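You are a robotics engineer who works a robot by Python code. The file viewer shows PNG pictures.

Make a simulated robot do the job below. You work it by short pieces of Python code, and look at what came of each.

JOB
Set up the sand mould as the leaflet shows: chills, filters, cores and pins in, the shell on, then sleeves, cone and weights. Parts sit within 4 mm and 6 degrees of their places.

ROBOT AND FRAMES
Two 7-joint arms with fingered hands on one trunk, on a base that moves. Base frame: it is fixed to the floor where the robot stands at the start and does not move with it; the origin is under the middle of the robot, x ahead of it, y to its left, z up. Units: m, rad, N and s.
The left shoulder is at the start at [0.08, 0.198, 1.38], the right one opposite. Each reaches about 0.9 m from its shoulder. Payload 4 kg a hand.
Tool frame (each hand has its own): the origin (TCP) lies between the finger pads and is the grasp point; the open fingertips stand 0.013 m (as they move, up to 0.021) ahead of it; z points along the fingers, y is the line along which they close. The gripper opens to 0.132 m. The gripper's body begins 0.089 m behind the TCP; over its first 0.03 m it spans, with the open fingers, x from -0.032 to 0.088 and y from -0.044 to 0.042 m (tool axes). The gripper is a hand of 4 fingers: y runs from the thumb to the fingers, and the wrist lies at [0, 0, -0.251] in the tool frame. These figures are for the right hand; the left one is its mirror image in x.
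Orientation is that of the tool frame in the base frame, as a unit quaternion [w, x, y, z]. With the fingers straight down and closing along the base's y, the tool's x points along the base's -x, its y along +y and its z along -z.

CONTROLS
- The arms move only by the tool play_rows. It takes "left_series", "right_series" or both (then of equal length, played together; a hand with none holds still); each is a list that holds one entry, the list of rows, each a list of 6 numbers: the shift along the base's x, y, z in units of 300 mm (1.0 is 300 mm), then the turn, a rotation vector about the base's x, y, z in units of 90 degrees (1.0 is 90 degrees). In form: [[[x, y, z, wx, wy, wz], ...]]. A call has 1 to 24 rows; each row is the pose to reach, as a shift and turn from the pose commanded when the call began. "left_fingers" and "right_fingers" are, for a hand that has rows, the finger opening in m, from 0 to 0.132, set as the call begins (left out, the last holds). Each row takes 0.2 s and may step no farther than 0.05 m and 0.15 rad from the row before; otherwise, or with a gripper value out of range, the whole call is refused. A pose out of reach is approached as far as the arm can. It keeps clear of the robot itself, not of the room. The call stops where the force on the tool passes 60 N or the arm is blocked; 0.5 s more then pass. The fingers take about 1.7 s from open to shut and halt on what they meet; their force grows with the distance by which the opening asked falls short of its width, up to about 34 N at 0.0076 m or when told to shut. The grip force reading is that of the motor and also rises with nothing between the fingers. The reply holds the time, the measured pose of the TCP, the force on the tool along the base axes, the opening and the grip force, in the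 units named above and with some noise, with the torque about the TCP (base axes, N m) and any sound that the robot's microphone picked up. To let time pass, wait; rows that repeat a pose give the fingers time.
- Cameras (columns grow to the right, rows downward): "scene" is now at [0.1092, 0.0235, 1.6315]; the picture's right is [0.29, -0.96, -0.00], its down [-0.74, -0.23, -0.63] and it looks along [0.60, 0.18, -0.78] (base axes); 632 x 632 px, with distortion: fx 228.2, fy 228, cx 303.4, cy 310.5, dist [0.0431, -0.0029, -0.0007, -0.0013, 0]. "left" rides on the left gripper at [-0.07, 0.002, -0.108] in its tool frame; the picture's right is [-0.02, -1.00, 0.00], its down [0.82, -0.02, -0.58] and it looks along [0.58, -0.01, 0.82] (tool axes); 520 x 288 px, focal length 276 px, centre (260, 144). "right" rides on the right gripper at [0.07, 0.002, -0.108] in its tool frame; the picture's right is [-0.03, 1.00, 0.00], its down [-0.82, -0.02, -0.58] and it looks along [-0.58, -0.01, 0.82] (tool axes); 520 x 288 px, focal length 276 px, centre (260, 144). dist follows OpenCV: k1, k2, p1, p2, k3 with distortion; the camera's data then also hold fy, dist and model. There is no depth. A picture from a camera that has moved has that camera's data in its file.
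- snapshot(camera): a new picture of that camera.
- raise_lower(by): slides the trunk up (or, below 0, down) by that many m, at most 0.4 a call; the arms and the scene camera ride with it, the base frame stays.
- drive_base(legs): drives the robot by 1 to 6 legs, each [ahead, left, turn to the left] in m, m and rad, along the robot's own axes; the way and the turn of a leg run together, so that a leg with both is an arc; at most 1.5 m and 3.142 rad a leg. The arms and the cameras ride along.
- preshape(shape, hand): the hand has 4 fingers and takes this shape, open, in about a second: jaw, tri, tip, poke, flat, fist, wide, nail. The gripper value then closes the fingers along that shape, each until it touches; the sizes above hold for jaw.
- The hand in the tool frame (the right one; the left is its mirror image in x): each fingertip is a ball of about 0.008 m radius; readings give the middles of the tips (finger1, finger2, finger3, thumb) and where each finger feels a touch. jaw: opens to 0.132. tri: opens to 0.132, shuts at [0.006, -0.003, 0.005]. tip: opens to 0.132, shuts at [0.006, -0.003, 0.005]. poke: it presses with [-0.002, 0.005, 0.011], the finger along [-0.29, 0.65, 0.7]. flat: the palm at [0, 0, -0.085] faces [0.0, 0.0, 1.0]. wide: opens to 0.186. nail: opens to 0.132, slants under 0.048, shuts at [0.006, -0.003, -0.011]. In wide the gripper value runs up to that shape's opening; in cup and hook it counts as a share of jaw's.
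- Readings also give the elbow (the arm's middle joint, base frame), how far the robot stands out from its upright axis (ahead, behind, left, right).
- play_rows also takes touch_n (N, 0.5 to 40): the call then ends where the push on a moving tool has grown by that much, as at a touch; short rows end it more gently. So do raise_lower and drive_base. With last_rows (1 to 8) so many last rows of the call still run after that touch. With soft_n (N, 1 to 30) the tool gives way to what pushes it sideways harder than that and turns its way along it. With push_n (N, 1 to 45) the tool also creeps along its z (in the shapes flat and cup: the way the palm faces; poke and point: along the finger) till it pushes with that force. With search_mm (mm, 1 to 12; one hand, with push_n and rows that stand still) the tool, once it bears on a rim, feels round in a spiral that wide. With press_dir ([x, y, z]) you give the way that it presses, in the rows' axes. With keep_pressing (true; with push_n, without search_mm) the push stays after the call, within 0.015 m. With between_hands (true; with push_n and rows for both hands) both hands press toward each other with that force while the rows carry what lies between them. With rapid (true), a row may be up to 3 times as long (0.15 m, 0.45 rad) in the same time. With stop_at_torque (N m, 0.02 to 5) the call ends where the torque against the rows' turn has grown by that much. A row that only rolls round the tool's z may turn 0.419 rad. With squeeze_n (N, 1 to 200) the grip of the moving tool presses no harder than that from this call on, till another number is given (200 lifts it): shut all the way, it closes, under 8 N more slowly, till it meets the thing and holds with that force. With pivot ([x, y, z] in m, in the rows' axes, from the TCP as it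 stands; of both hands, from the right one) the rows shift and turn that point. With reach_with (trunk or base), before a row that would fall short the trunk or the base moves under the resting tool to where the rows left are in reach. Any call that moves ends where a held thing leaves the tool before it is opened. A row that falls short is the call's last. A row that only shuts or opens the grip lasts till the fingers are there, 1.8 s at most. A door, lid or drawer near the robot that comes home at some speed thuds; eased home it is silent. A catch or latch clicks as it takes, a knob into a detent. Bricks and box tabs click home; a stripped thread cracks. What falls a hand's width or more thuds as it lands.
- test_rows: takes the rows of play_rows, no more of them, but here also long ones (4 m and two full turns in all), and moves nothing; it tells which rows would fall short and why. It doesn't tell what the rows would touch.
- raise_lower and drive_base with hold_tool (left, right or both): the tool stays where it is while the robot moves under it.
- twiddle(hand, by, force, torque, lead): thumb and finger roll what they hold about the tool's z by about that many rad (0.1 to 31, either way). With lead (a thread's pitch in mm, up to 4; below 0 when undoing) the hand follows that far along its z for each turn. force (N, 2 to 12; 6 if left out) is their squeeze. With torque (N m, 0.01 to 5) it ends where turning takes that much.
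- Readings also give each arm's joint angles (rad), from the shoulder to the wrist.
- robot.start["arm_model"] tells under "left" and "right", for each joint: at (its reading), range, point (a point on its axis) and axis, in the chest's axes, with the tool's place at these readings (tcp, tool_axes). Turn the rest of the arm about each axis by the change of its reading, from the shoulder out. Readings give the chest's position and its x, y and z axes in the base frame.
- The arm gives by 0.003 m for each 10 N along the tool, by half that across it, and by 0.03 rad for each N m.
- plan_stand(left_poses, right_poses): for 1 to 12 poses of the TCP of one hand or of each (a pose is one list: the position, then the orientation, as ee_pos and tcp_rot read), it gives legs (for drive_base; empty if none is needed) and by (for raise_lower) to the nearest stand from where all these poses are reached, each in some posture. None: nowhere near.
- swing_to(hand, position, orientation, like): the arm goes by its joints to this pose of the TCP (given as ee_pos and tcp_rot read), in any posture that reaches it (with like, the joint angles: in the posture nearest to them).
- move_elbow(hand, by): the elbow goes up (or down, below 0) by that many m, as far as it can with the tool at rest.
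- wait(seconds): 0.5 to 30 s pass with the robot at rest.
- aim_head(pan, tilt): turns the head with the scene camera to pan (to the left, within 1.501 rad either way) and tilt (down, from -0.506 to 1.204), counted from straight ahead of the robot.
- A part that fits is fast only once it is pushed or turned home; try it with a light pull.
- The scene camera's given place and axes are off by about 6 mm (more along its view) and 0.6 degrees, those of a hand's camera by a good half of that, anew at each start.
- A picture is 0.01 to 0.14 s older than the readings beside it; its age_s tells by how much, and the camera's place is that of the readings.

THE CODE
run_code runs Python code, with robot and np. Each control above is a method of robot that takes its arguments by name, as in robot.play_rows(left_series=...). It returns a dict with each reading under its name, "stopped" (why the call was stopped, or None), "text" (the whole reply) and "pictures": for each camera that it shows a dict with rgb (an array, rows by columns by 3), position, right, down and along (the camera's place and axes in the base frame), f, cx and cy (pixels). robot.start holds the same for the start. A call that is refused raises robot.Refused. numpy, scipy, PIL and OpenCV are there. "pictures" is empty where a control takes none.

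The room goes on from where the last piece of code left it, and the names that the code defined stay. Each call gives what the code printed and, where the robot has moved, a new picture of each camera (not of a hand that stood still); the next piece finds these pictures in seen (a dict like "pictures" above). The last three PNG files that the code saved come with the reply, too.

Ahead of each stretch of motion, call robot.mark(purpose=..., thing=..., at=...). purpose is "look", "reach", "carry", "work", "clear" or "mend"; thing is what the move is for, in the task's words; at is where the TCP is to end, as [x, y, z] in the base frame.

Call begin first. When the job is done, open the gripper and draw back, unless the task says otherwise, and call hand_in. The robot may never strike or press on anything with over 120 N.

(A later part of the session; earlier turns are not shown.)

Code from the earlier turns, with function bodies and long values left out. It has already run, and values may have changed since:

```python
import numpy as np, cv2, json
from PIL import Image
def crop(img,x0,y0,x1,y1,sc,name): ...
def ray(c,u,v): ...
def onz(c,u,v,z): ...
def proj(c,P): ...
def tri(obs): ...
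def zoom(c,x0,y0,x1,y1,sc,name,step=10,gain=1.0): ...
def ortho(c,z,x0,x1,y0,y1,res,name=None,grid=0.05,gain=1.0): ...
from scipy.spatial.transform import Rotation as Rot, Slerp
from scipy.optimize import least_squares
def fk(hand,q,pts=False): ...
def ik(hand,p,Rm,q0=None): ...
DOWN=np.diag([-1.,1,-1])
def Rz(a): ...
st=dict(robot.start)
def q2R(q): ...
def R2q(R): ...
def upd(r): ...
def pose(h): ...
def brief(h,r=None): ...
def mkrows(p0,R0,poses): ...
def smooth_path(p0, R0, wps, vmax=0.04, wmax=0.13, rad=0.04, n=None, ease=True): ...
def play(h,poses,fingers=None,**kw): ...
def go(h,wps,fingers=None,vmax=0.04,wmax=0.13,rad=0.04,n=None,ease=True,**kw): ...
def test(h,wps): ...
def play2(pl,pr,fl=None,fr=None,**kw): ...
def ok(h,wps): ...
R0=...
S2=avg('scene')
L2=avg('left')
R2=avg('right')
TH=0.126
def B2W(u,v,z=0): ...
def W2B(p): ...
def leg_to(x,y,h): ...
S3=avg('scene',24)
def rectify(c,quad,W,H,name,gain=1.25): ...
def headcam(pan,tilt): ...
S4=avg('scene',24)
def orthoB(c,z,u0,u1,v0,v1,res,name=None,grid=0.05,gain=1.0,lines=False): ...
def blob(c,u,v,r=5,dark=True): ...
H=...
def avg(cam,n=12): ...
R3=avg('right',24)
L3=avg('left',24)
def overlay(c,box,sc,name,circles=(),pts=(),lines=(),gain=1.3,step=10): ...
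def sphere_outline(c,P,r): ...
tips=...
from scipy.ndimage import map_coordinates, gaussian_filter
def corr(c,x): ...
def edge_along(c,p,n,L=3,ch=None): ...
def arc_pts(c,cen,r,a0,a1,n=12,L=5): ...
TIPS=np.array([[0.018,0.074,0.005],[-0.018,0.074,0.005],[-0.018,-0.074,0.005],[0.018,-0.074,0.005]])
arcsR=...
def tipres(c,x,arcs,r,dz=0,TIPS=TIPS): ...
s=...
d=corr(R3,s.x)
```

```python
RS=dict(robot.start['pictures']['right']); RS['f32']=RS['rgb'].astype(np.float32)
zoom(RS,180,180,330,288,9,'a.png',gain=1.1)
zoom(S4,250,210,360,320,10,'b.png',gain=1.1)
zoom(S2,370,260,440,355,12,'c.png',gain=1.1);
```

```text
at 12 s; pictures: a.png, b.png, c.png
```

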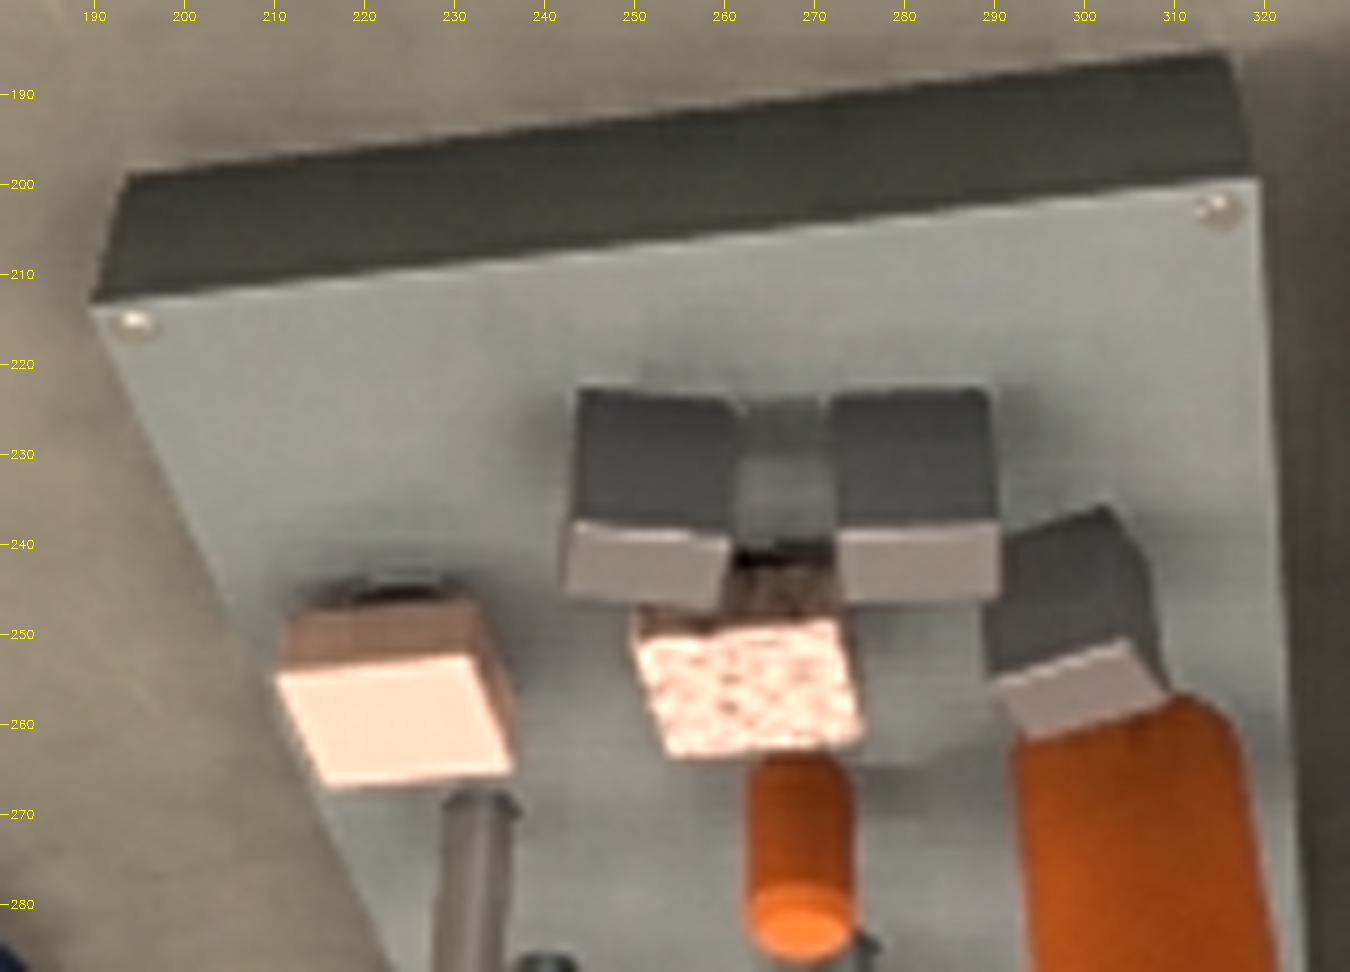

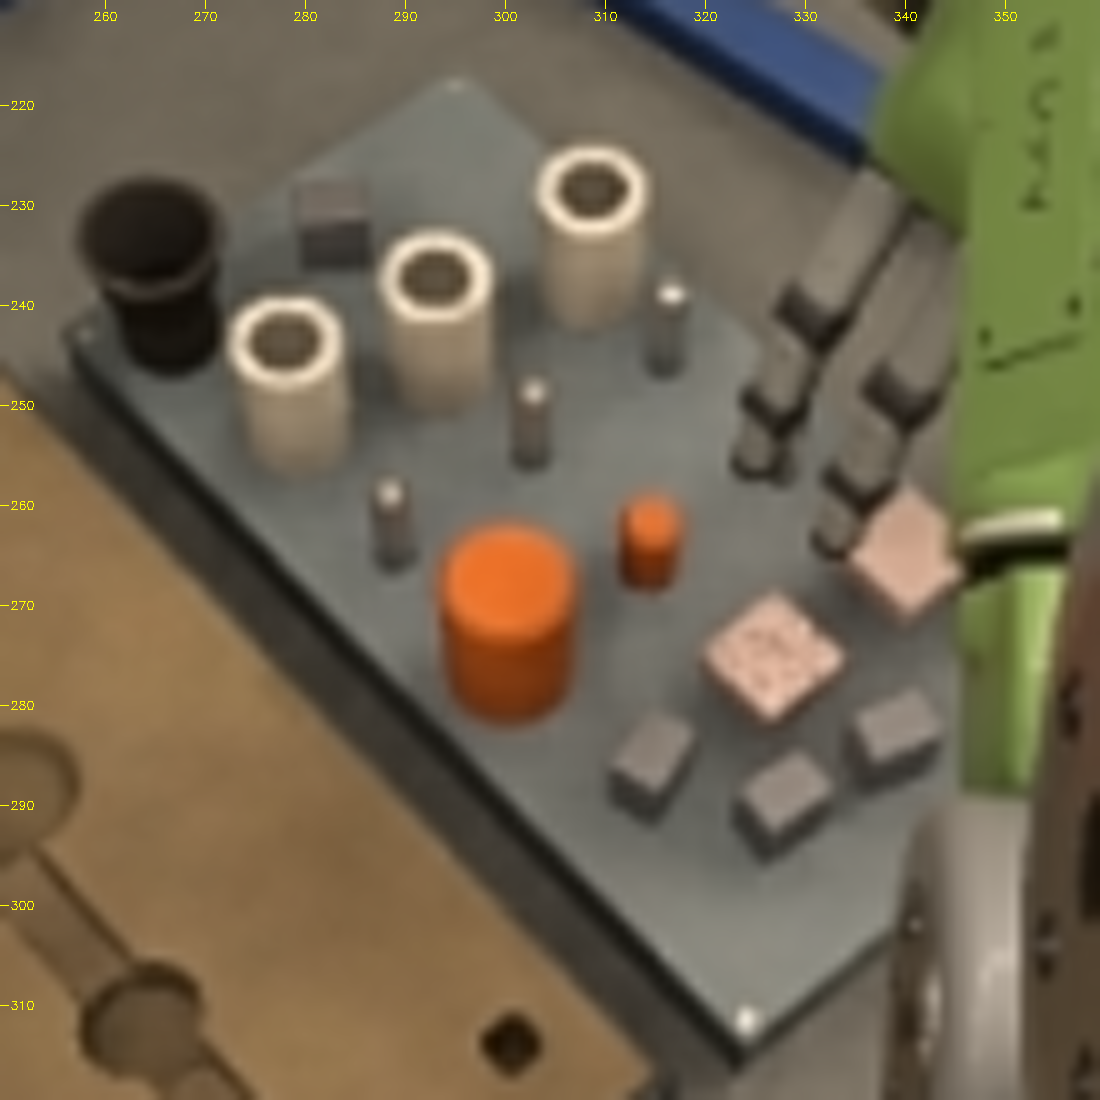

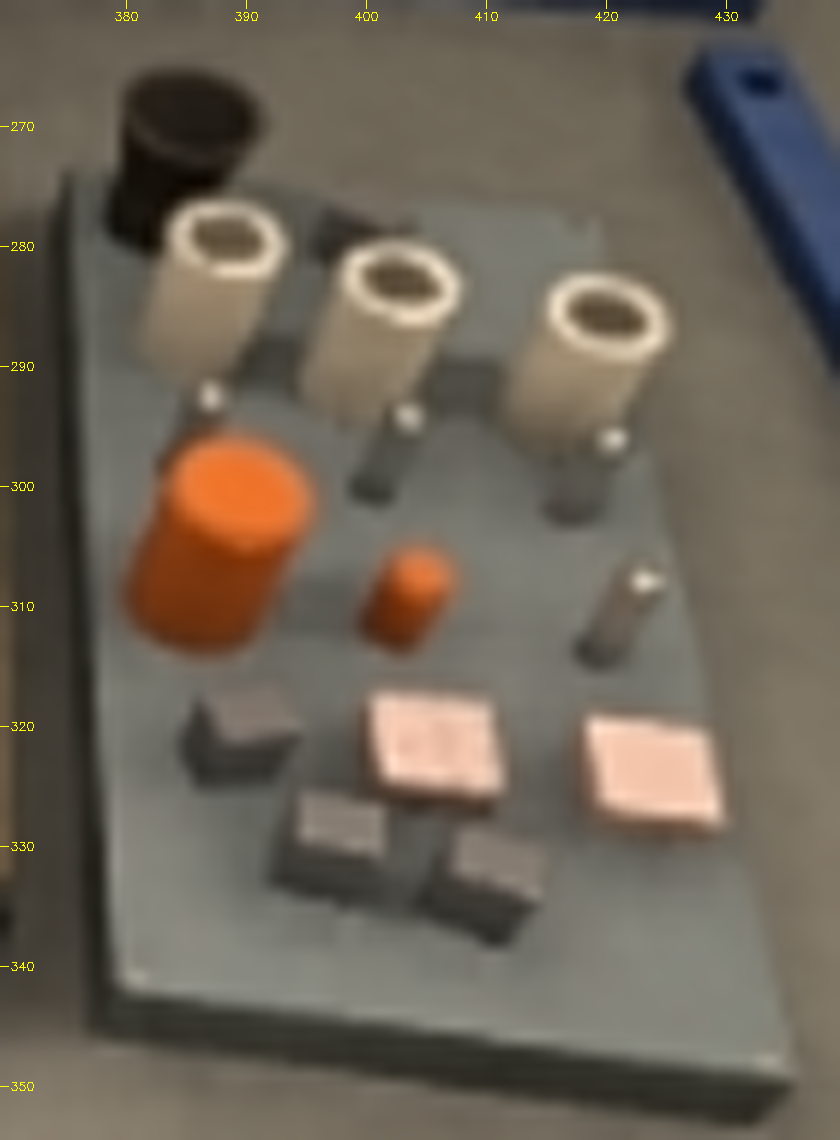

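```python
RS['cam']='right'; R2['cam']='right'; L2['cam']='left'
for c in (S2,S3,S4): c['cam']='scene'
def px(X,Y,x0,y0,sc): return (x0+X/sc-0.5,y0+Y/sc-0.5)
rs=lambda X,Y:(RS,*px(X,Y,180,180,9))
s4=lambda X,Y:(S4,*px(X,Y,250,210,10))
s2=lambda X,Y:(S2,*px(X,Y,370,260,12))
s3=lambda X,Y:(S3,*px(X,Y,410,330,7))
r3=lambda X,Y:(R3,*px(X,Y,180,0,4))
r3b=lambda X,Y:(R3,*px(X,Y,270,0,9))
OBS={
'f2a':[rs(275,675),r3(135,179),s3(698,987),s2(725,827)],
'f2b':[rs(470,655),r3(302,171),s3(577,950),s2(597,812),s4(905,622)],
'f2c':[rs(515,772),r3(309,329),s3(555,838),s2(585,715),s4(850,560)],
'f2d':[rs(326,787),r3(156,336),s2(706,728),s4(908,490)],
'f1a':[rs(632,640),r3b(174,383),s3(485,917),s2(507,795),s4(845,658)],
'f1b':[rs(835,618),r3b(559,367),s3(370,880),s2(381,784),s4(768,722)],
'f1c':[rs(865,742),r3b(517,729),s3(355,773),s2(367,690),s4(703,657)],
'f1d':[rs(668,758),r3b(169,742),s3(465,805),s2(487,698),s4(774,592)],
'cAa':[rs(990,682),r3b(833,485),s3(302,822)],
'cAb':[rs(1125,640),r3b(1115,388),s3(231,828)],
'cAc':[rs(1168,697),r3b(1137,575),s3(211,768)],
'cAd':[rs(1028,740),r3b(862,665),s3(280,765)],
'cBc':[rs(1000,598),r3b(928,202),s3(300,897)],
'cBd':[rs(842,601),r3b(637,184),s3(380,930)],
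'cCc':[rs(718,608),r3b(395,175),s3(452,960)],
'cCd':[rs(563,592),r3b(115,90),s3(530,1010)],
'score':[rs(800,931),r3(503,514),s2(420,572),s3(403,657),s4(652,521)],
'bcore':[r3(820,568),s2(240,490),s3(254,585),s4(507,580)],
'pin1':[r3(241,543),s2(645,580)],
'pin2':[r3(259,738),s2(613,438),s3(574,540),s4(672,293)],
'pin3':[r3(498,732),s2(408,415),s3(390,488),s4(534,391)],
'pin4':[r3(740,720),s2(211,396),s3(215,440),s4(391,492)],
'sl1':[r3(272,877),s2(607,317),s3(571,423),s4(592,190)],
'sl2':[r3(506,887),s2(400,282),s3(384,360),s4(436,277)],
'sl3':[r3(697,913),s2(226,238),s3(231,294),s4(286,340)],
'cone':[r3(696,1045),s2(190,115),s3(198,160),s4(150,237)],
'wh':[r3(53,1095),s2(762,81),s3(652,119)],
'scrBR':[r3(225,956),s3(509,262),s4(456,84)],
'scrFL':[rs(1218,212),s2(137,976),s3(145,1046),s4(746,1020)],
'scrFR':[rs(135,325),s2(768,1060)],
}
for k,o in H.items(): OBS['h'+k]=[(c,*blob(c,u,v,5)) for c,u,v in o]
OBS['hFR'].append((RS,*blob(RS,378,237,10)))
TIPOBS=[(R3,arcsR,TIPS)]
CAL={'right':np.zeros(6),'left':np.zeros(6),'scene':np.zeros(6)}
def ba(verbose=True):
    keys=list(OBS); P0=np.array([tri(OBS[k])[0] for k in keys]); cams=['right','left','scene']
    def un(x): return {c:x[6*i:6*i+6] for i,c in enumerate(cams)},x[18:20],x[20:].reshape(-1,3)
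    def f(x,det=False):
        C,ex,P=un(x); r=[]; cache={}; D={}
        for k,p in zip(keys,P):
            D[k]=[]
            for c,u,v in OBS[k]:
                if id(c) not in cache: cache[id(c)]=corr(c,C[c['cam']])
                e=proj(cache[id(c)],p)[0]-[u,v]; r+=list(e/0.35); D[k].append(np.round(e,1).tolist())
        if det: return D
        for c,arcs,tp in TIPOBS: r+=list(tipres(c,C[c['cam']],arcs,0.008+ex[0],ex[1],tp)/2.0)
        for c in cams:
            s=2 if c=='scene' else 1
            r+=list(C[c][:3]/(0.003*s))+list(C[c][3:]/(0.005*s))
        r+=[ex[0]/0.0005,ex[1]/0.001]
        return np.array(r)
    s=least_squares(f,np.r_[CAL['right'],CAL['left'],CAL['scene'],0,0,P0.ravel()],loss='soft_l1',x_scale=0.001)
    C,ex,P=un(s.x); CAL.update(C); D=f(s.x,True)
    cov=np.linalg.inv(s.jac.T@s.jac); sd=np.sqrt(np.diag(cov))
    for i,c in enumerate(cams): print(c,np.round(C[c]*1000,1),'sd',np.round(sd[6*i:6*i+6]*1000,1))
    print(ex)
    if verbose:
        for k,p in zip(keys,P): print(k,W2B(p),D[k])
    return dict(zip(keys,P))
PT=ba()
```

```text
right [-4.9 -0.5  2.6  0.9  1.1  0.3] sd [0.5 0.8 1.1 1.9 2.3 1.7]
left [ 0.  0. -0. -0.  0. -0.] sd [3. 3. 3. 5. 5. 5.]
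scene [ 4.1  1.4  0.4  7.6 -3.1 -0.6] sd [1.4 1.6 1.2 1.6 1.4 0.8]
[ 0.0002 -0.0002]
f2a [ 0.7337 -0.4086  0.858 ] [[0.0, 0.0], [-0.1, 0.0], [-0.1, 0.3], [-0.1, -0.3]]
f2b [ 0.7331 -0.369   0.8575] [[0.2, -0.2], [0.0, 0.0], [-0.0, 0.1], [0.3, -0.2], [0.3, -0.8]]
f2c [ 0.7716 -0.3685  0.8594] [[-0.2, -0.0], [0.1, -0.0], [0.1, 0.0], [-0.0, 0.2], [-1.1, -1.3]]
f2d [ 0.7729 -0.408   0.8585] [[0.0, 0.0], [-0.0, 0.1], [-0.3, 0.3], [0.3, 0.0]]
f1a [ 0.7337 -0.3372  0.8578] [[0.0, 0.2], [-0.1, -0.0], [-0.1, 0.1], [-0.4, -0.0], [0.1, 0.2]]
f1b [ 0.7332 -0.297   0.8572] [[0.2, 0.1], [-0.2, -0.1], [-0.1, 0.1], [-0.1, -0.3], [0.0, -0.0]]
f1c [ 0.7726 -0.2969  0.8585] [[-0.3, -0.2], [0.2, -0.1], [0.1, -0.1], [0.2, -0.0], [-0.5, -0.7]]
f1d [ 0.7731 -0.3365  0.8587] [[0.1, 0.1], [-0.1, 0.0], [-0.1, 0.1], [0.0, 0.5], [0.1, -0.1]]
cAa [ 0.7434 -0.2694  0.8669] [[-0.1, -0.0], [0.0, 0.0], [-0.1, 0.1]]
cAb [ 0.7342 -0.2427  0.8668] [[0.1, 0.1], [-0.1, -0.2], [0.1, -0.6]]
cAc [ 0.7534 -0.2359  0.8675] [[0.0, 0.3], [-0.1, -0.2], [-0.2, -0.3]]
cAd [ 0.7625 -0.2632  0.868 ] [[0.3, 0.0], [-0.1, -0.0], [0.1, 0.0]]
cBc [ 0.716  -0.2654  0.8675] [[-0.3, -0.1], [0.1, 0.0], [0.0, -0.1]]
cBd [ 0.7138 -0.2938  0.8668] [[0.2, -0.0], [-0.0, 0.0], [0.1, 0.1]]
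cCc [ 0.7121 -0.3173  0.8671] [[-0.2, 0.1], [0.0, -0.1], [-0.2, -0.1]]
cCd [ 0.7043 -0.3444  0.8658] [[0.3, -0.2], [0.0, 0.1], [0.6, 0.2]]
score [ 0.8227 -0.3169  0.8689] [[-0.2, -0.3], [0.2, 0.1], [0.3, 0.0], [0.2, -0.1], [0.0, -0.1]]
bcore [ 0.8198 -0.2438  0.9021] [[0.0, 0.1], [0.1, 0.1], [-0.1, -0.1], [0.2, 0.3]]
pin1 [ 0.8235 -0.3885  0.8788] [[-0.0, -0.0], [-0.1, -0.2]]
pin2 [ 0.8926 -0.3876  0.8807] [[0.1, -0.3], [0.1, -0.3], [0.1, -0.2], [-0.0, -0.4]]
pin3 [ 0.8922 -0.3156  0.8808] [[0.1, -0.2], [0.3, -0.3], [0.0, -0.1], [-0.1, -0.3]]
pin4 [ 0.8904 -0.2433  0.8803] [[-0.0, 0.1], [0.0, -0.2], [-0.1, 0.3], [-0.1, 0.1]]
sl1 [ 0.9388 -0.3858  0.8959] [[-0.1, 0.2], [0.0, 0.1], [-0.4, 0.2], [0.1, 0.2]]
sl2 [ 0.9454 -0.3118  0.8963] [[-0.1, 0.2], [0.0, 0.1], [-0.3, 0.2], [0.0, 0.3]]
sl3 [ 0.9599 -0.2489  0.8963] [[-0.0, 0.1], [0.1, 0.1], [-0.0, 0.1], [-0.2, 0.2]]
cone [ 1.0307 -0.2381  0.8988] [[-0.0, 0.0], [0.1, -0.1], [-0.0, 0.1], [-0.1, 0.1]]
wh [ 1.1861 -0.511   0.8245] [[-0.2, 0.1], [-0.2, 0.0], [-0.3, 0.2]]
scrBR [ 1.06   -0.4141  0.8366] [[-0.0, 0.1], [-0.1, -0.1], [0.2, 0.2]]
scrFL [ 0.6536 -0.2174  0.8363] [[0.1, -0.1], [-0.0, -0.2], [0.1, -0.1], [0.2, -0.0]]
scrFR [ 0.6575 -0.4195  0.8329] [[0.0, -0.0], [0.1, -0.0]]
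hFR [ 0.686  -0.1327  0.8872] [[0.1, 0.1], [-0.1, -0.0], [0.0, 0.0], [-0.0, 0.1]]
hBR [ 1.0073 -0.1309  0.8852] [[0.0, 0.0], [0.2, -0.0], [-0.2, 0.2]]
hBL [0.9983 0.3484 0.8906] [[-0.1, 0.1], [0.3, 0.1], [-0.1, 0.0]]
hFL [0.6808 0.346  0.8894] [[0.3, 0.1], [-0.0, 0.1], [-0.2, -0.0]]
at 12 s; pictures: none, as the robot has not moved
```

```python
robot.mark(purpose='reach',thing='first chill',at=[float(x) for x in B2W(0.748,-0.253,0.866)])
r=upd(robot.preshape(shape='tip',hand='right')); print(r['text'])
```

```text
t: 12.5
left_ee_pos: [0.549, 0.7148, 1.0608]
left_tcp_rot: [0.0, 0.996, 0.092, -0.001]
left_force: [-0.4, -0.1, -0.2]
left_ft_torque: [0.01, 0.02, -0.01]
left_gripper_width: 0.1319
left_finger_force: 0.0
left_shape: jaw
left_fingertips: [[-0.0184, 0.0737, 0.0048], [0.0181, 0.0738, 0.0053], [0.0179, -0.0741, 0.0052], [-0.0178, -0.074, 0.0051]]
left_joint angles: [1.155, -0.367, 1.585, 0.848, 1.312, -2.88, -1.353]
left_elbow: [0.4658, 0.4401, 1.2007]
right_ee_pos: [0.769, -0.2661, 1.0203]
right_tcp_rot: [-0.002, -0.062, 0.998, 0.001]
right_force: [0.5, 0.3, 0.5]
right_ft_torque: [0.0, 0.02, -0.02]
right_gripper_width: 0.1322
right_finger_force: 0.0
right_shape: tip
right_fingertips: [[0.0177, 0.0741, 0.0043], [-0.018, 0.0741, 0.0048], [-0.0182, -0.075, 0.0049], [0.0181, -0.0739, 0.0049]]
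right_joint angles: [0.75, -0.59, 1.538, 1.072, 1.977, 2.717, -0.344]
right_elbow: [0.5326, -0.0924, 1.1735]
trunk travel left (down, up): [-0.79, 0.05]
robot x, y, heading: [0.3799, 0.1271, 0.122]
stands out: [0.397, 0.275, 0.645, 0.522]
chest position: [0.3793, 0.1299, 1.3797]
chest axes: [[0.9924, 0.1232, -0.001], [-0.1232, 0.9924, -0.0003], [0.0009, 0.0005, 1.0]]
head pan, tilt: [-0.7, 1.19]
at 13 s; pictures: scene
```

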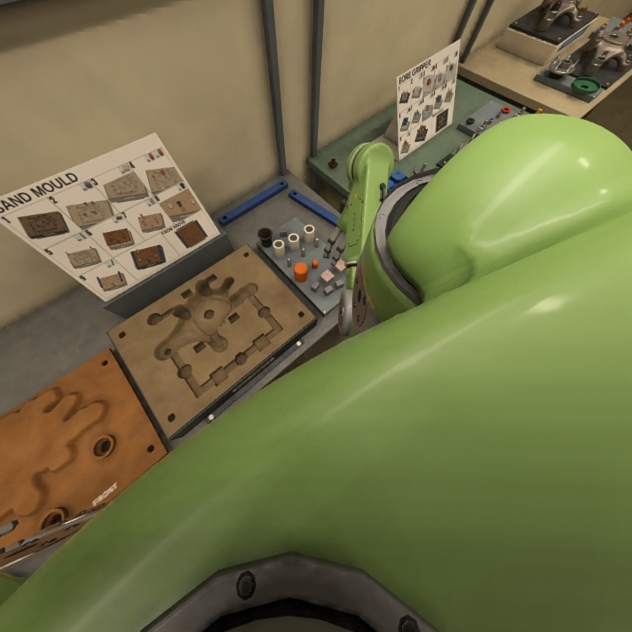

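```python
def RB(yaw=0,tilt=0): return Rz(TH+np.radians(yaw))@Rot.from_rotvec([0,-np.radians(tilt),0]).as_matrix()@DOWN
def goB(h,wps,check=True,**kw):
    W=[(B2W(*w[0]),w[1]) for w in wps]
    if check:
        p0,R0=pose(h); ps=smooth_path(p0,R0,W,kw.get('vmax',0.04),kw.get('wmax',0.13),kw.get('rad',0.04),kw.get('n'),kw.get('ease',True))
        if len(ps)>24: ps=[ps[int(i)] for i in np.linspace(0,len(ps)-1,24)]
        o,t=ok(h,ps)
        if not o: raise Exception(t)
    r=go(h,W,**kw); print('  bench',W2B(pose(h)[0])); return r
def mark(purpose,thing,b): robot.mark(purpose=purpose,thing=thing,at=[float(x) for x in B2W(*b)])
r=goB('right',[((0.755,-0.25,0.94),RB(19))],fingers=0.048,vmax=0.03)
print(st['right_fingertips'],st['right_joint angles'])
A1=avg('right')
```

```text
right t 14.4 p [ 0.7805 -0.1518  0.9406] z [-0.003  -0.0048 -1.    ] yaw 26.5 F [-0.8, -0.4, 0.1] T [0.03, 0.03, -0.01] w 0.0388 gf 0.0 stop None
  bench [ 0.7552 -0.2487  0.9406]
[[0.0177, 0.0192, 0.0036], [-0.0178, 0.0189, 0.0035], [-0.0176, -0.0186, 0.0028], [0.0187, -0.0282, 0.0039]] [0.429, -0.66, 1.197, 1.384, 2.169, 2.482, -0.168]
at 15 s; pictures: scene, right
```

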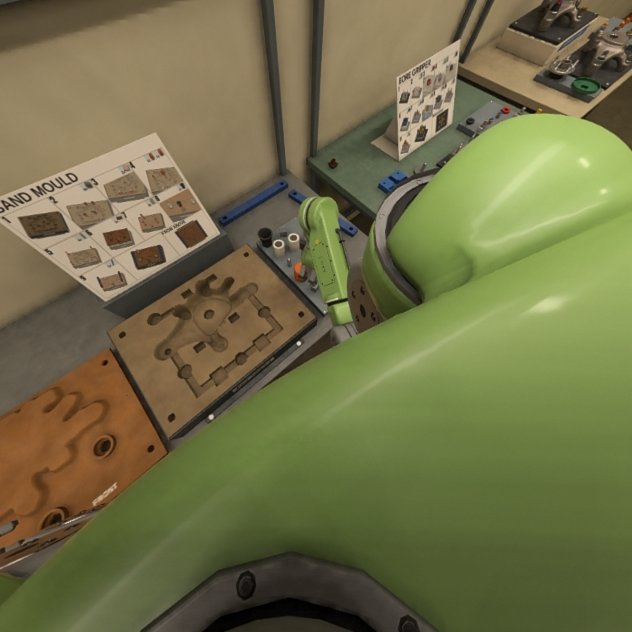

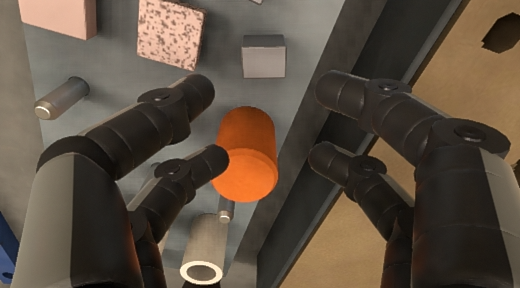

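```python
print(test('right',[pose('right')]))
p,R=pose('right')
d=corr(A1,CAL['right'])
def tool_on_x(c,u,v,x):
    o=c['tR'].T@(c['position']-c['tp']); r=c['tR'].T@ray(c,u,v); return o+r*(x-o[0])/r[0]
zoom(A1,0,0,520,288,3,'a.png',step=20,gain=1.8)
for n,u,v,x in [('f1 tip',335,89,0.018),('f1 dip',385,87,0.027),('f1 pip',470,130,0.028),('th tip',197,92,0.018),('th dip',163,95,0.027),('f2 tip',324,157,-0.018),('f2 dip',367,166,-0.009),('f3 dip',172,168,-0.009)]:
    print(n,tool_on_x(d,u,v,x))
print(R.T@(A1['position']-p))
```

```text
every row is in reach
right fingertips at the last pose, as now bent (base frame): [[0.753, -0.134, 0.935], [0.785, -0.118, 0.935], [0.81, -0.17, 0.935], [0.779, -0.188, 0.935]]
f1 tip [0.018  0.0272 0.0068]
f1 dip [ 0.027   0.0395 -0.0123]
f1 pip [ 0.028   0.0503 -0.0429]
th tip [ 0.018  -0.0329  0.0073]
th dip [ 0.027  -0.0396 -0.0144]
f2 tip [-0.018   0.0259  0.0051]
f2 dip [-0.009   0.04   -0.0131]
f3 dip [-0.009  -0.0447 -0.0117]
[ 0.0697  0.0008 -0.1069]
at 15 s; pictures: scene, a.png
```

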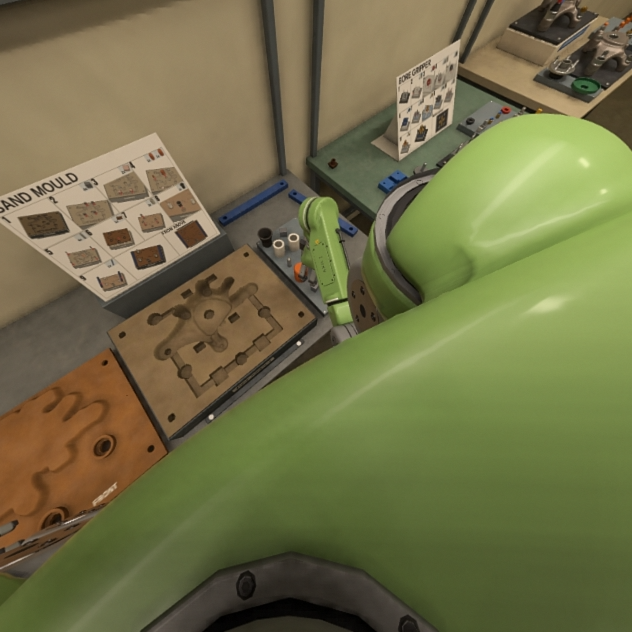

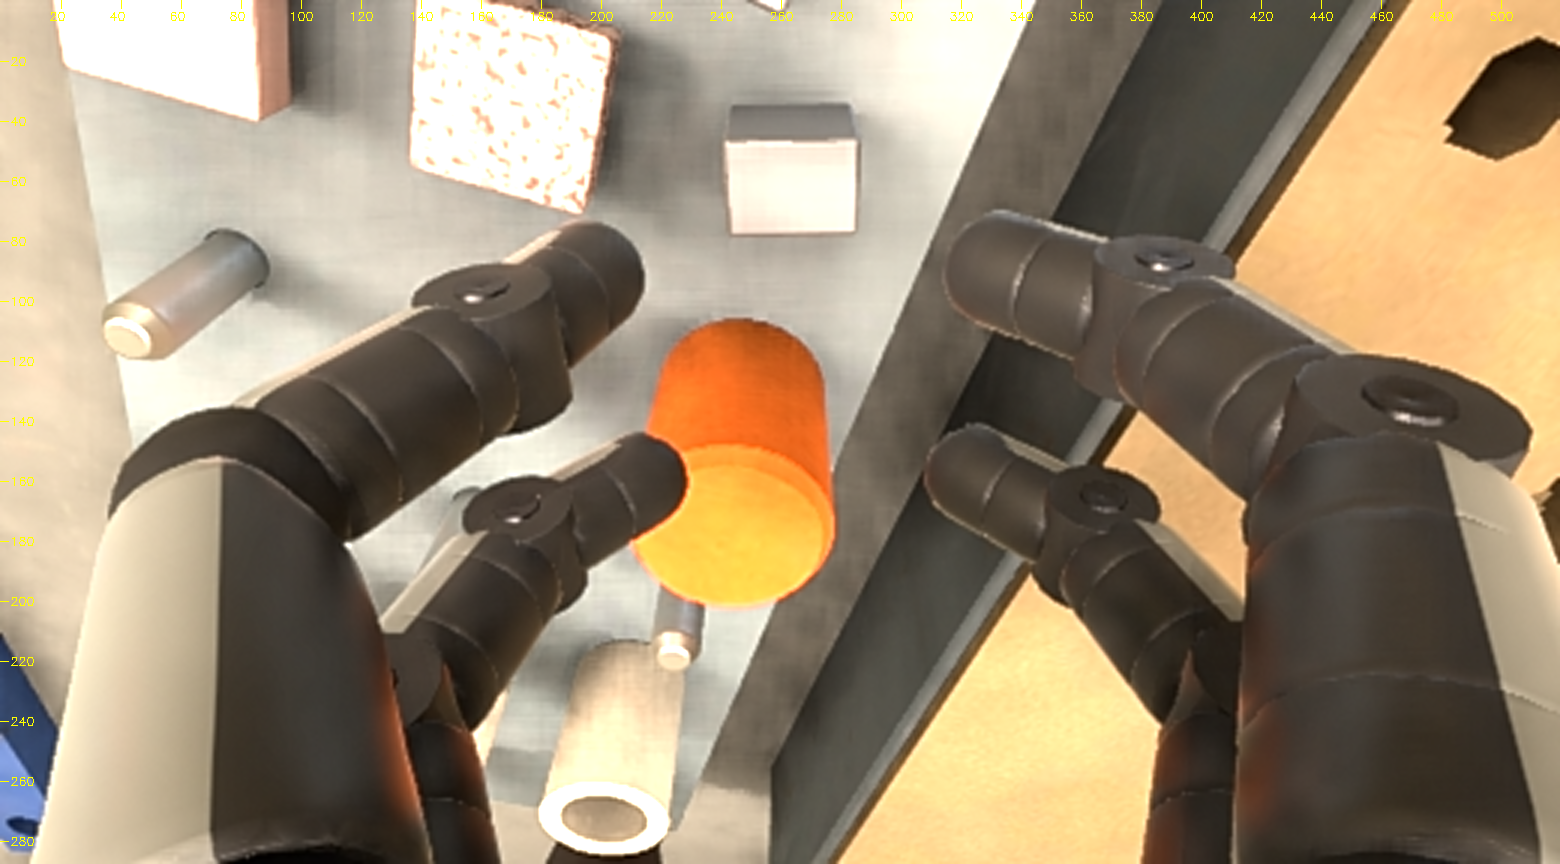

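```python
r=upd(robot.wait(seconds=0.5)); brief('right'); print(st['right_fingertips'])
A1=avg('right')
def fit_edges(cams,model,x0,L=(3,2,1.5),prior=None,minG=1.0,verbose=True,mask=None):
    # model(x,i)-> list of polylines (N x 3, world) seen in camera i
    x=np.array(x0,float)
    for Lk in L:
        E=[]
        for i,c in enumerate(cams):
            for j,cv in enumerate(model(x,i)):
                uv=proj(c,cv); t=np.gradient(uv,axis=0); t/=np.linalg.norm(t,axis=1)[:,None]+1e-12
                Hh,Ww=c['f32'].shape[:2]
                for k in range(len(uv)):
                    if not(2<uv[k,0]<Ww-3 and 2<uv[k,1]<Hh-3): continue
                    if mask is not None and mask(i,uv[k]): continue
                    n=np.array([-t[k,1],t[k,0]]); p,g=edge_along(c,uv[k],n,Lk)
                    if g*5>minG: E.append((i,j,k,p,n))
        def f(x):
            U=[[proj(c,cv) for cv in model(x,i)] for i,c in enumerate(cams)]
            r=[(U[i][j][k]-p)@n/0.4 for i,j,k,p,n in E]
            if prior is not None: r+=list((x-np.array(x0))/np.array(prior))
            return np.array(r)
        s=least_squares(f,x,loss='cauchy',x_scale=0.001); x=s.x
    res=s.fun[:len(E)]*0.4
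    if verbose: print('  n',len(E),'med|res| %.2f'%np.median(np.abs(res)),'out',(np.abs(res)>1).sum())
    return x
def seg(a,b,n=10,m=0.12): return np.array([a+(b-a)*t for t in np.linspace(m,1-m,n)])
def rect_c(u,v,z,yaw,du,dv):
    c,s=np.cos(yaw),np.sin(yaw)
    return [B2W(u+c*a*du/2-s*b*dv/2,v+s*a*du/2+c*b*dv/2,z) for a,b in ((-1,-1),(-1,1),(1,1),(1,-1))]
def rect(u,v,z,yaw,du,dv,n=10):
    C=rect_c(u,v,z,yaw,du,dv); return [seg(C[i],C[(i+1)%4],n) for i in range(4)]
def circ(u,v,z,r,a0=0,a1=360,n=36):
    return np.array([B2W(u+r*np.cos(a),v+r*np.sin(a),z) for a in np.radians(np.linspace(a0,a1,n))])
def C(c): return corr(c,CAL[c['cam']])
cams=[C(A1),C(R3),C(RS)]
xA=fit_edges(cams,lambda x,i:rect(*x),[0.7484,-0.2528,0.867,np.radians(19),0.02,0.029]); print(xA,np.degrees(xA[3]))
for n,x0 in (('f1',[0.753,-0.317,0.858,0,0.04,0.04]),('f2',[0.753,-0.3885,0.858,0,0.04,0.04])):
    x=fit_edges(cams,lambda x,i:rect(*x),x0); print(n,x,np.degrees(x[3]))
cams=[C(R3),C(RS),C(S3),C(S4)]
xB=fit_edges(cams,lambda x,i:rect(*x,*xA[4:]),[0.705,-0.279,0.867,np.radians(-4.5)]); print(xB,np.degrees(xB[3]))
xC=fit_edges(cams,lambda x,i:rect(*x,*xA[4:]),[0.6985,-0.328,0.867,np.radians(-16)]); print(xC,np.degrees(xC[3]))
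xD=fit_edges([C(S3),C(S4)],lambda x,i:rect(x[0],x[1],xA[2],x[2],*xA[4:]),[1.015,-0.311,np.radians(-40)],L=(2,1.5,1.5)); print(xD,np.degrees(xD[2]))
overlay(C(A1),(220,20,310,100),8,'a.png',lines=rect(*xA))
overlay(C(S3),(435,345,480,385),14,'b.png',lines=rect(xD[0],xD[1],xA[2],xD[2],*xA[4:]));
```

```text
right t 15.1 p [ 0.7808 -0.1519  0.9403] z [-0.001  -0.0044 -1.    ] yaw 26.5 F [0.8, -0.4, -0.5] T [-0.01, -0.03, 0.01] w 0.0477 gf 0.1 stop None
[[0.0179, 0.032, 0.0049], [-0.0183, 0.0322, 0.0057], [-0.0186, -0.0322, 0.0052], [0.0177, -0.0317, 0.0047]]
  n 120 med|res| 0.27 out 21
[ 0.7478 -0.254   0.8692  0.3367  0.02    0.0279] 19.290925198358323
  n 114 med|res| 0.24 out 13
f1 [ 0.7528 -0.3172  0.8591  0.0147  0.0389  0.0394] 0.8398973558225878
  n 99 med|res| 0.17 out 2
f2 [ 0.7537 -0.3886  0.8582  0.0153  0.0393  0.0391] 0.8781636866102623
  n 145 med|res| 0.19 out 0
[ 0.7047 -0.2789  0.8672 -0.0827] -4.73991628439196
  n 140 med|res| 0.17 out 1
[ 0.6984 -0.3282  0.8671 -0.2827] -16.195224416621905
  n 80 med|res| 0.21 out 12
[ 1.023  -0.3159 -0.6423] -36.80136624813247
at 15 s; pictures: scene, a.png, b.png
```

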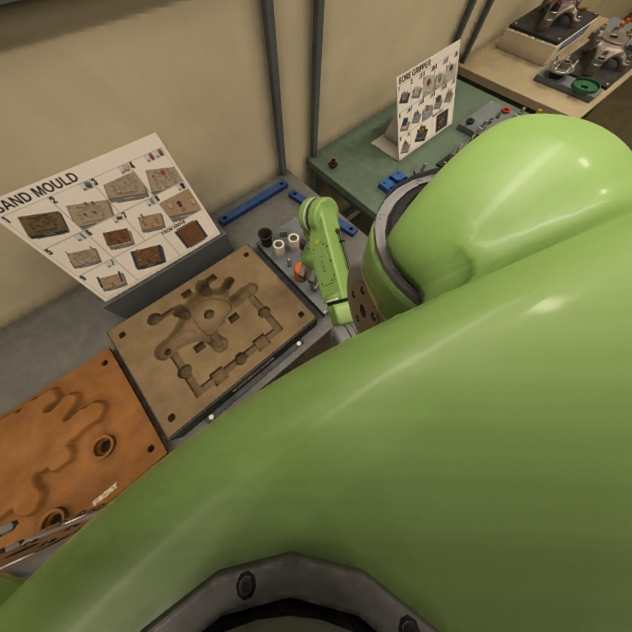

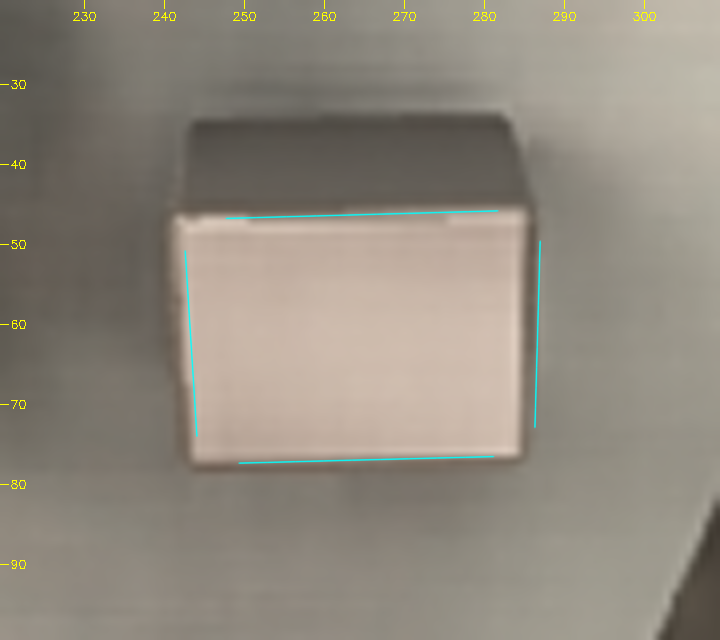

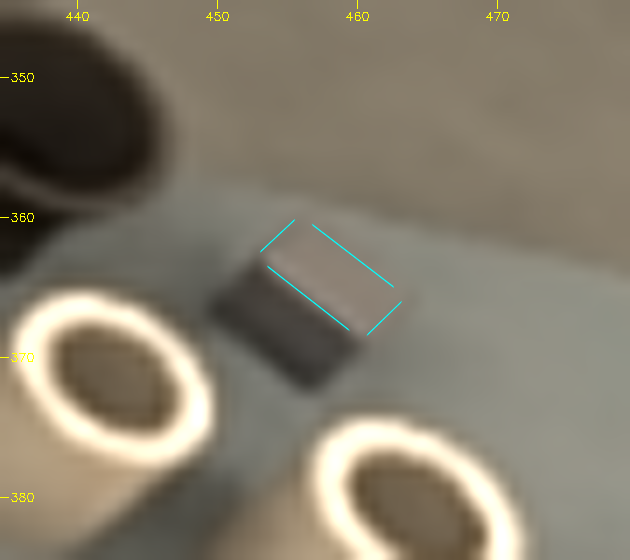

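```python
def corners_from(c,x,zfix=None):
    # refit the rectangle in this one view and return its corner pixels
    d=C(c); y=fit_edges([d],lambda y,i:rect(y[0],y[1],x[2],y[2],y[3],y[4]),[x[0],x[1],x[3],x[4],x[5]],verbose=False)
    return proj(d,np.array(rect_c(y[0],y[1],x[2],y[2],y[3],y[4]))),y
for c in (A1,R3):
    uv,y=corners_from(c,xA); print(uv,y)
    for k,q in zip(['cAa','cAb','cAc','cAd'],uv):
        OBS[k]=[o for o in OBS[k] if o[0] is not c]+[(c,*q)]
zoom(A1,10,0,220,130,6,'a.png',gain=1.0)
zoom(A1,170,190,290,288,9,'b.png',gain=1.0)
zoom(A1,460,0,520,70,12,'c.png',gain=1.2);
```

```text
[[241.5344  46.8897]
 [285.0042  45.5237]
 [284.3806  76.2005]
 [243.6191  77.3933]] [ 0.748  -0.2549  0.3403  0.0199  0.0271]
[[362.0329  53.6713]
 [393.1529  42.8445]
 [395.0329  63.4137]
 [365.1498  73.367 ]] [ 0.7479 -0.2538  0.3296  0.0202  0.0278]
at 15 s; pictures: a.png, b.png, c.png
```

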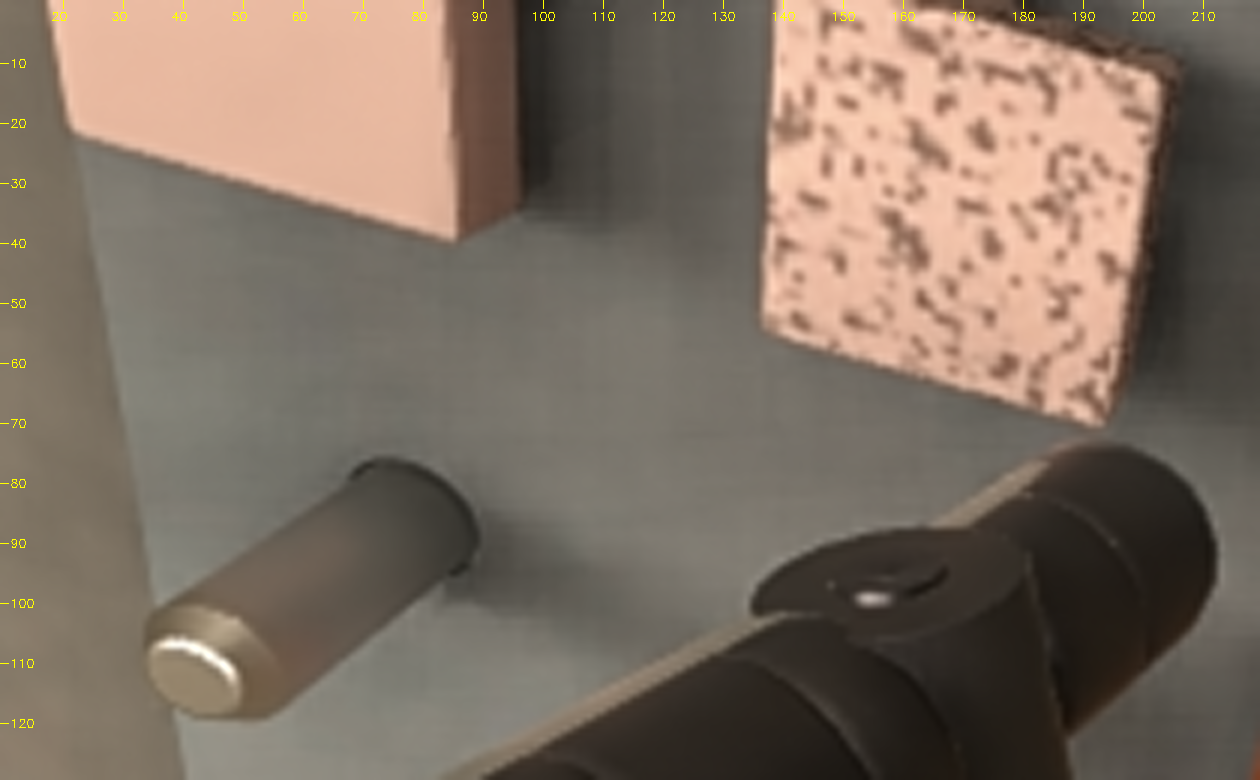

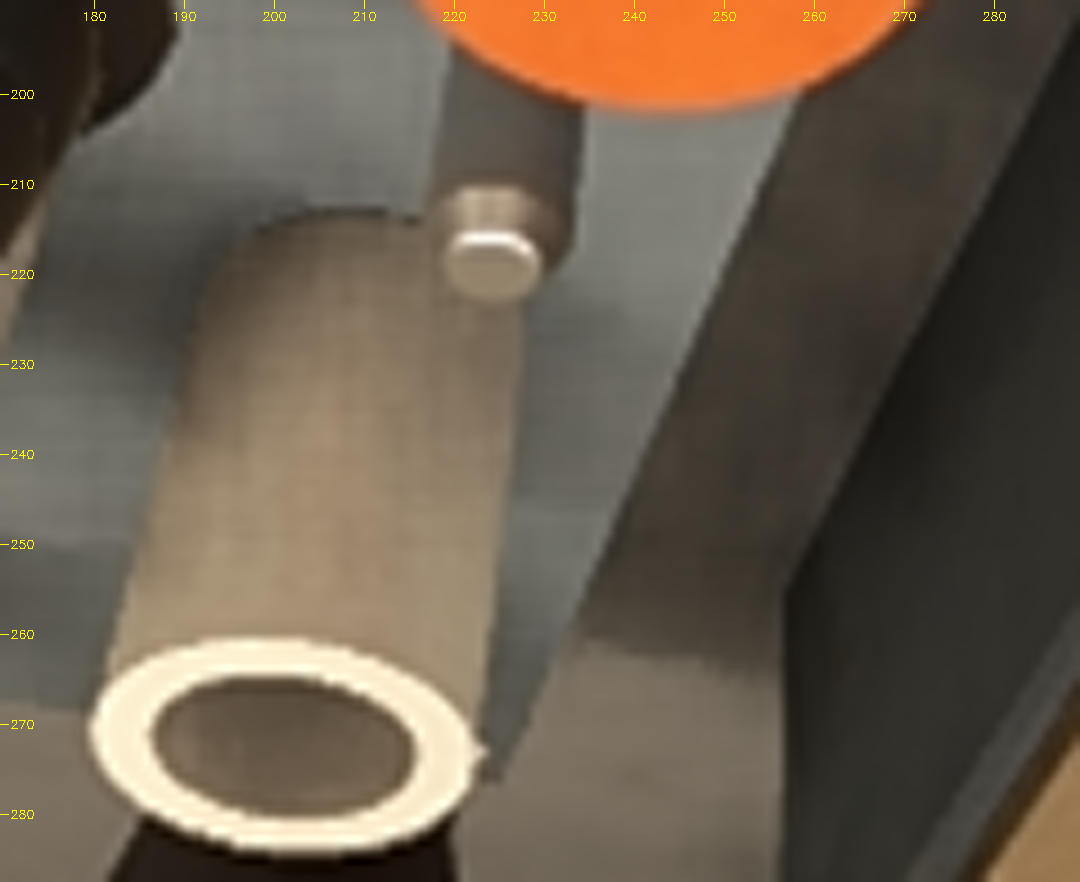

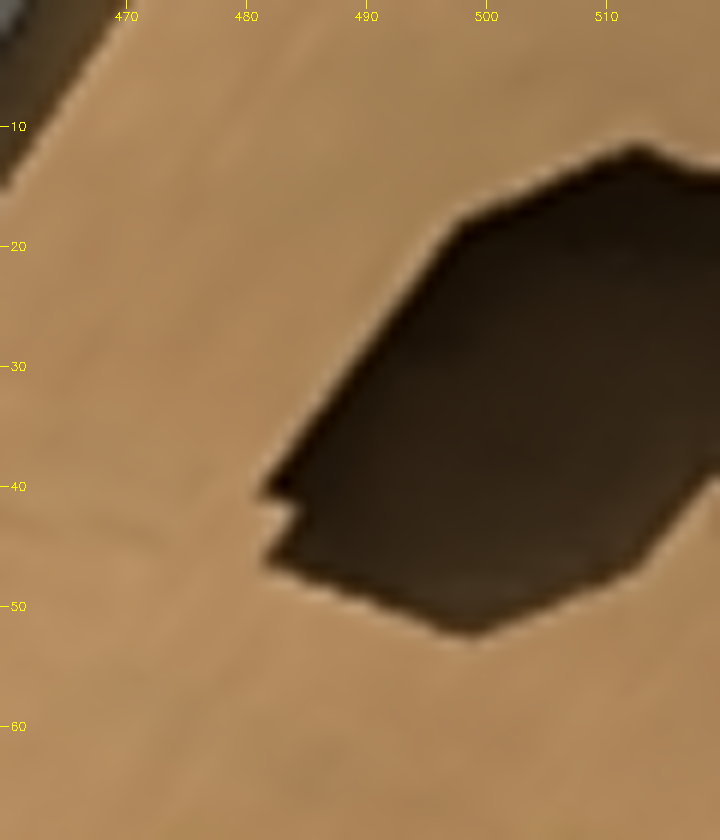

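```python
MS={'right':[],'left':[]}
def camM(c): return np.stack([c['right'],c['down'],c['along']],1)
def addmount(h,c,p,R): MS[h].append((R.T@(np.array(c['position'])-p),R.T@camM(c)))
for h in ('right','left'): addmount(h,robot.start['pictures'][h],np.array(robot.start[h+'_ee_pos']),q2R(robot.start[h+'_tcp_rot']))
addmount('right',R3,R3['tp'],R3['tR']); addmount('right',A1,A1['tp'],A1['tR']); addmount('left',L3,L3['tp'],L3['tR'])
def mount(h):
    t=np.mean([m[0] for m in MS[h]]+[np.array([0.07*(1 if h=='right' else -1),0.002,-0.108])]*2,0)
    U,_,Vt=np.linalg.svd(np.mean([m[1] for m in MS[h]],0)); return t,U@Vt
def settool(c):
    t,M=mount(c['cam']); c['tR']=camM(c)@M.T; c['tp']=np.array(c['position'])-c['tR']@t
_avg=avg
def shot(cam='right',n=10):
    c=_avg(cam,n)
    if cam!='scene': addmount(cam,c,c['tp'],c['tR']); settool(c)
    return c
for c in (R3,A1): settool(c)
print(mount('right'))
a=lambda X,Y:(A1,*px(X,Y,10,0,6)); b=lambda X,Y:(A1,*px(X,Y,170,190,9))
OBS['f2d'].append(a(71,131)); OBS['f2c'].append(a(457,242)); OBS['f1d'].append(a(759,331)); OBS['f1c'].append(a(1104,428)); OBS['f1b'].append(a(1163,76))
OBS['pin1'].append(a(195,676)); OBS['pin4'].append(b(492,267)); OBS['sl3'].append(b(283,746))
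tipsA=np.array(st['right_fingertips']); dA=C(A1)
def auto_arcs(c,tips,rng):
    d=C(c); out=[]
    for t,(a0,a1) in zip(tips,rng):
        P=c['tp']+c['tR']@t; cen=proj(d,P)[0]; r=276*0.0083/np.linalg.norm(P-d['position'])*1.04
        out.append(arc_pts(c,cen,r,a0,a1,L=3))
    return out
arcsA=auto_arcs(A1,tipsA,[(90,230),(90,230),(-40,90),(-40,90)])
TIPOBS=[(R3,arcsR,TIPS),(A1,arcsA,tipsA)]
PT=ba()
print(np.round(tipres(A1,CAL['right'],arcsA,0.0082,0,tipsA),1))
```

```text
(array([ 0.0699,  0.0017, -0.1079]), array([[-0.027 , -0.815 , -0.5789],
       [ 0.9996, -0.0223, -0.0153],
       [-0.0004, -0.5791,  0.8153]]))
right [-2.8 -0.1  3.1  0.  -5.9 -3.9] sd [0.3 0.7 1.1 0.8 1.2 1. ]
left [ 0. -0. -0.  0.  0.  0.] sd [3. 3. 3. 5. 5. 5.]
scene [ 4.2  1.  -0.   7.7 -3.  -1.1] sd [1.3 1.6 1.1 1.6 1.4 0.8]
[ 0.0001 -0.0006]
f2a [ 0.7343 -0.4087  0.8591] [[0.2, -0.0], [-0.2, 0.0], [-0.1, 0.2], [-0.0, -0.4]]
f2b [ 0.7336 -0.3692  0.8584] [[0.4, -0.2], [-0.0, -0.0], [0.0, 0.0], [0.3, -0.2], [0.2, -0.8]]
f2c [ 0.7733 -0.3687  0.8591] [[0.2, -0.3], [0.2, 0.6], [-0.2, -0.4], [-0.2, 0.2], [-1.4, -1.4], [-0.2, -0.5]]
f2d [ 0.7748 -0.4084  0.8575] [[0.4, -0.6], [0.1, 0.5], [-0.4, 0.3], [-0.1, -0.0], [-0.2, -0.1]]
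f1a [ 0.7342 -0.3376  0.8584] [[0.2, 0.2], [-0.2, -0.1], [-0.1, 0.0], [-0.3, -0.0], [0.1, 0.1]]
f1b [ 0.7339 -0.2981  0.8576] [[-0.0, 0.2], [-0.8, -0.1], [0.1, 0.1], [0.1, -0.2], [0.1, -0.2], [0.5, 0.0]]
f1c [ 0.7728 -0.2975  0.8591] [[-0.3, -0.2], [0.1, -0.3], [0.3, 0.0], [0.3, 0.1], [-0.4, -0.7], [0.1, 0.2]]
f1d [ 0.7736 -0.3367  0.859 ] [[0.4, -0.1], [0.0, -0.1], [-0.2, 0.1], [-0.0, 0.5], [-0.0, -0.1], [-0.2, 0.1]]
cAa [ 0.7443 -0.27    0.8671] [[-0.1, 0.2], [-0.0, 0.0], [0.2, -0.0], [-0.2, 0.1]]
cAb [ 0.7352 -0.2438  0.8665] [[-0.2, 0.2], [0.2, -0.6], [0.7, 0.0], [-0.6, -0.1]]
cAc [ 0.7542 -0.2373  0.8669] [[-0.5, 0.2], [0.0, -0.2], [0.5, 0.1], [-0.4, -0.2]]
cAd [ 0.7631 -0.2636  0.8678] [[0.3, -0.0], [-0.0, 0.0], [-0.1, -0.0], [0.0, -0.0]]
cBc [ 0.7167 -0.2659  0.8675] [[-0.2, -0.0], [0.1, -0.0], [-0.0, -0.1]]
cBd [ 0.7144 -0.2942  0.8671] [[0.2, 0.0], [-0.1, -0.0], [0.1, 0.0]]
cCc [ 0.7128 -0.3177  0.8676] [[-0.1, 0.1], [-0.1, -0.1], [-0.2, -0.2]]
cCd [ 0.705  -0.3446  0.8664] [[0.5, -0.1], [-0.0, 0.1], [0.5, 0.1]]
score [ 0.8231 -0.3173  0.8694] [[-0.1, -0.3], [0.2, 0.1], [0.3, 0.1], [0.2, -0.1], [0.0, -0.1]]
bcore [ 0.8202 -0.2442  0.902 ] [[-0.0, 0.2], [0.1, 0.3], [-0.1, 0.0], [0.2, 0.3]]
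pin1 [ 0.8242 -0.3884  0.8801] [[0.0, 0.4], [-0.1, -0.3], [0.0, -0.3]]
pin2 [ 0.8927 -0.3876  0.8817] [[0.1, -0.3], [0.1, -0.3], [0.1, -0.2], [-0.0, -0.4]]
pin3 [ 0.8925 -0.3158  0.8812] [[0.0, -0.2], [0.3, -0.2], [-0.0, -0.0], [-0.2, -0.3]]
pin4 [ 0.891  -0.2443  0.8814] [[-0.2, 1.1], [0.2, -0.3], [0.2, 0.3], [-0.0, -0.1], [0.6, -0.3]]
sl1 [ 0.939  -0.3858  0.8968] [[-0.1, 0.2], [0.0, 0.1], [-0.4, 0.2], [0.1, 0.2]]
sl2 [ 0.9456 -0.312   0.8966] [[-0.1, 0.3], [0.0, 0.2], [-0.4, 0.3], [0.0, 0.4]]
sl3 [ 0.9613 -0.25    0.8948] [[-1.0, -0.1], [0.2, 0.4], [-0.1, 0.2], [-0.1, 0.3], [0.2, 0.4]]
cone [ 1.0313 -0.2383  0.8983] [[-0.1, 0.1], [0.1, 0.1], [-0.2, 0.3], [-0.1, 0.2]]
wh [ 1.187  -0.5116  0.8257] [[-0.1, 0.0], [-0.0, -0.1], [-0.1, 0.1]]
scrBR [ 1.0608 -0.4146  0.8372] [[0.0, 0.0], [-0.0, -0.1], [0.2, 0.1]]
scrFL [ 0.6542 -0.2182  0.8359] [[0.1, -0.1], [0.0, -0.1], [0.1, -0.1], [0.2, -0.1]]
scrFR [ 0.6575 -0.4198  0.8346] [[0.1, -0.0], [0.2, -0.0]]
hFR [ 0.6866 -0.1332  0.8863] [[0.1, 0.3], [-0.2, 0.0], [-0.0, 0.1], [-0.1, 0.1]]
hBR [ 1.0074 -0.131   0.886 ] [[0.0, 0.0], [0.2, 0.0], [-0.2, 0.1]]
hBL [0.9982 0.3481 0.8912] [[-0.0, 0.1], [0.3, 0.1], [-0.2, 0.0]]
hFL [0.6808 0.3457 0.8898] [[0.3, 0.1], [-0.0, 0.1], [-0.2, -0.0]]
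[-0.3 -0.9 -1.4 -1.1 -1.4 -1.7 -0.2 -1.8 -1.5 -1.8 -2.1 -2.1 -0.6 -1.3 -1.9 -1.5 -1.8 -1.2 -0.6 -0.1  0.5  0.7  1.   1.4  0.2  0.2  0.1  0.  -0.3 -0.6 -1.
 -1.2 -1.6 -1.6 -1.5 -1.2  0.   5.5  0.   0.4 -0.1 -0.6 -0.9 -0.7 -0.4 -0.2 -0.2  0.3]
at 15 s; pictures: none, as the robot has not moved
```

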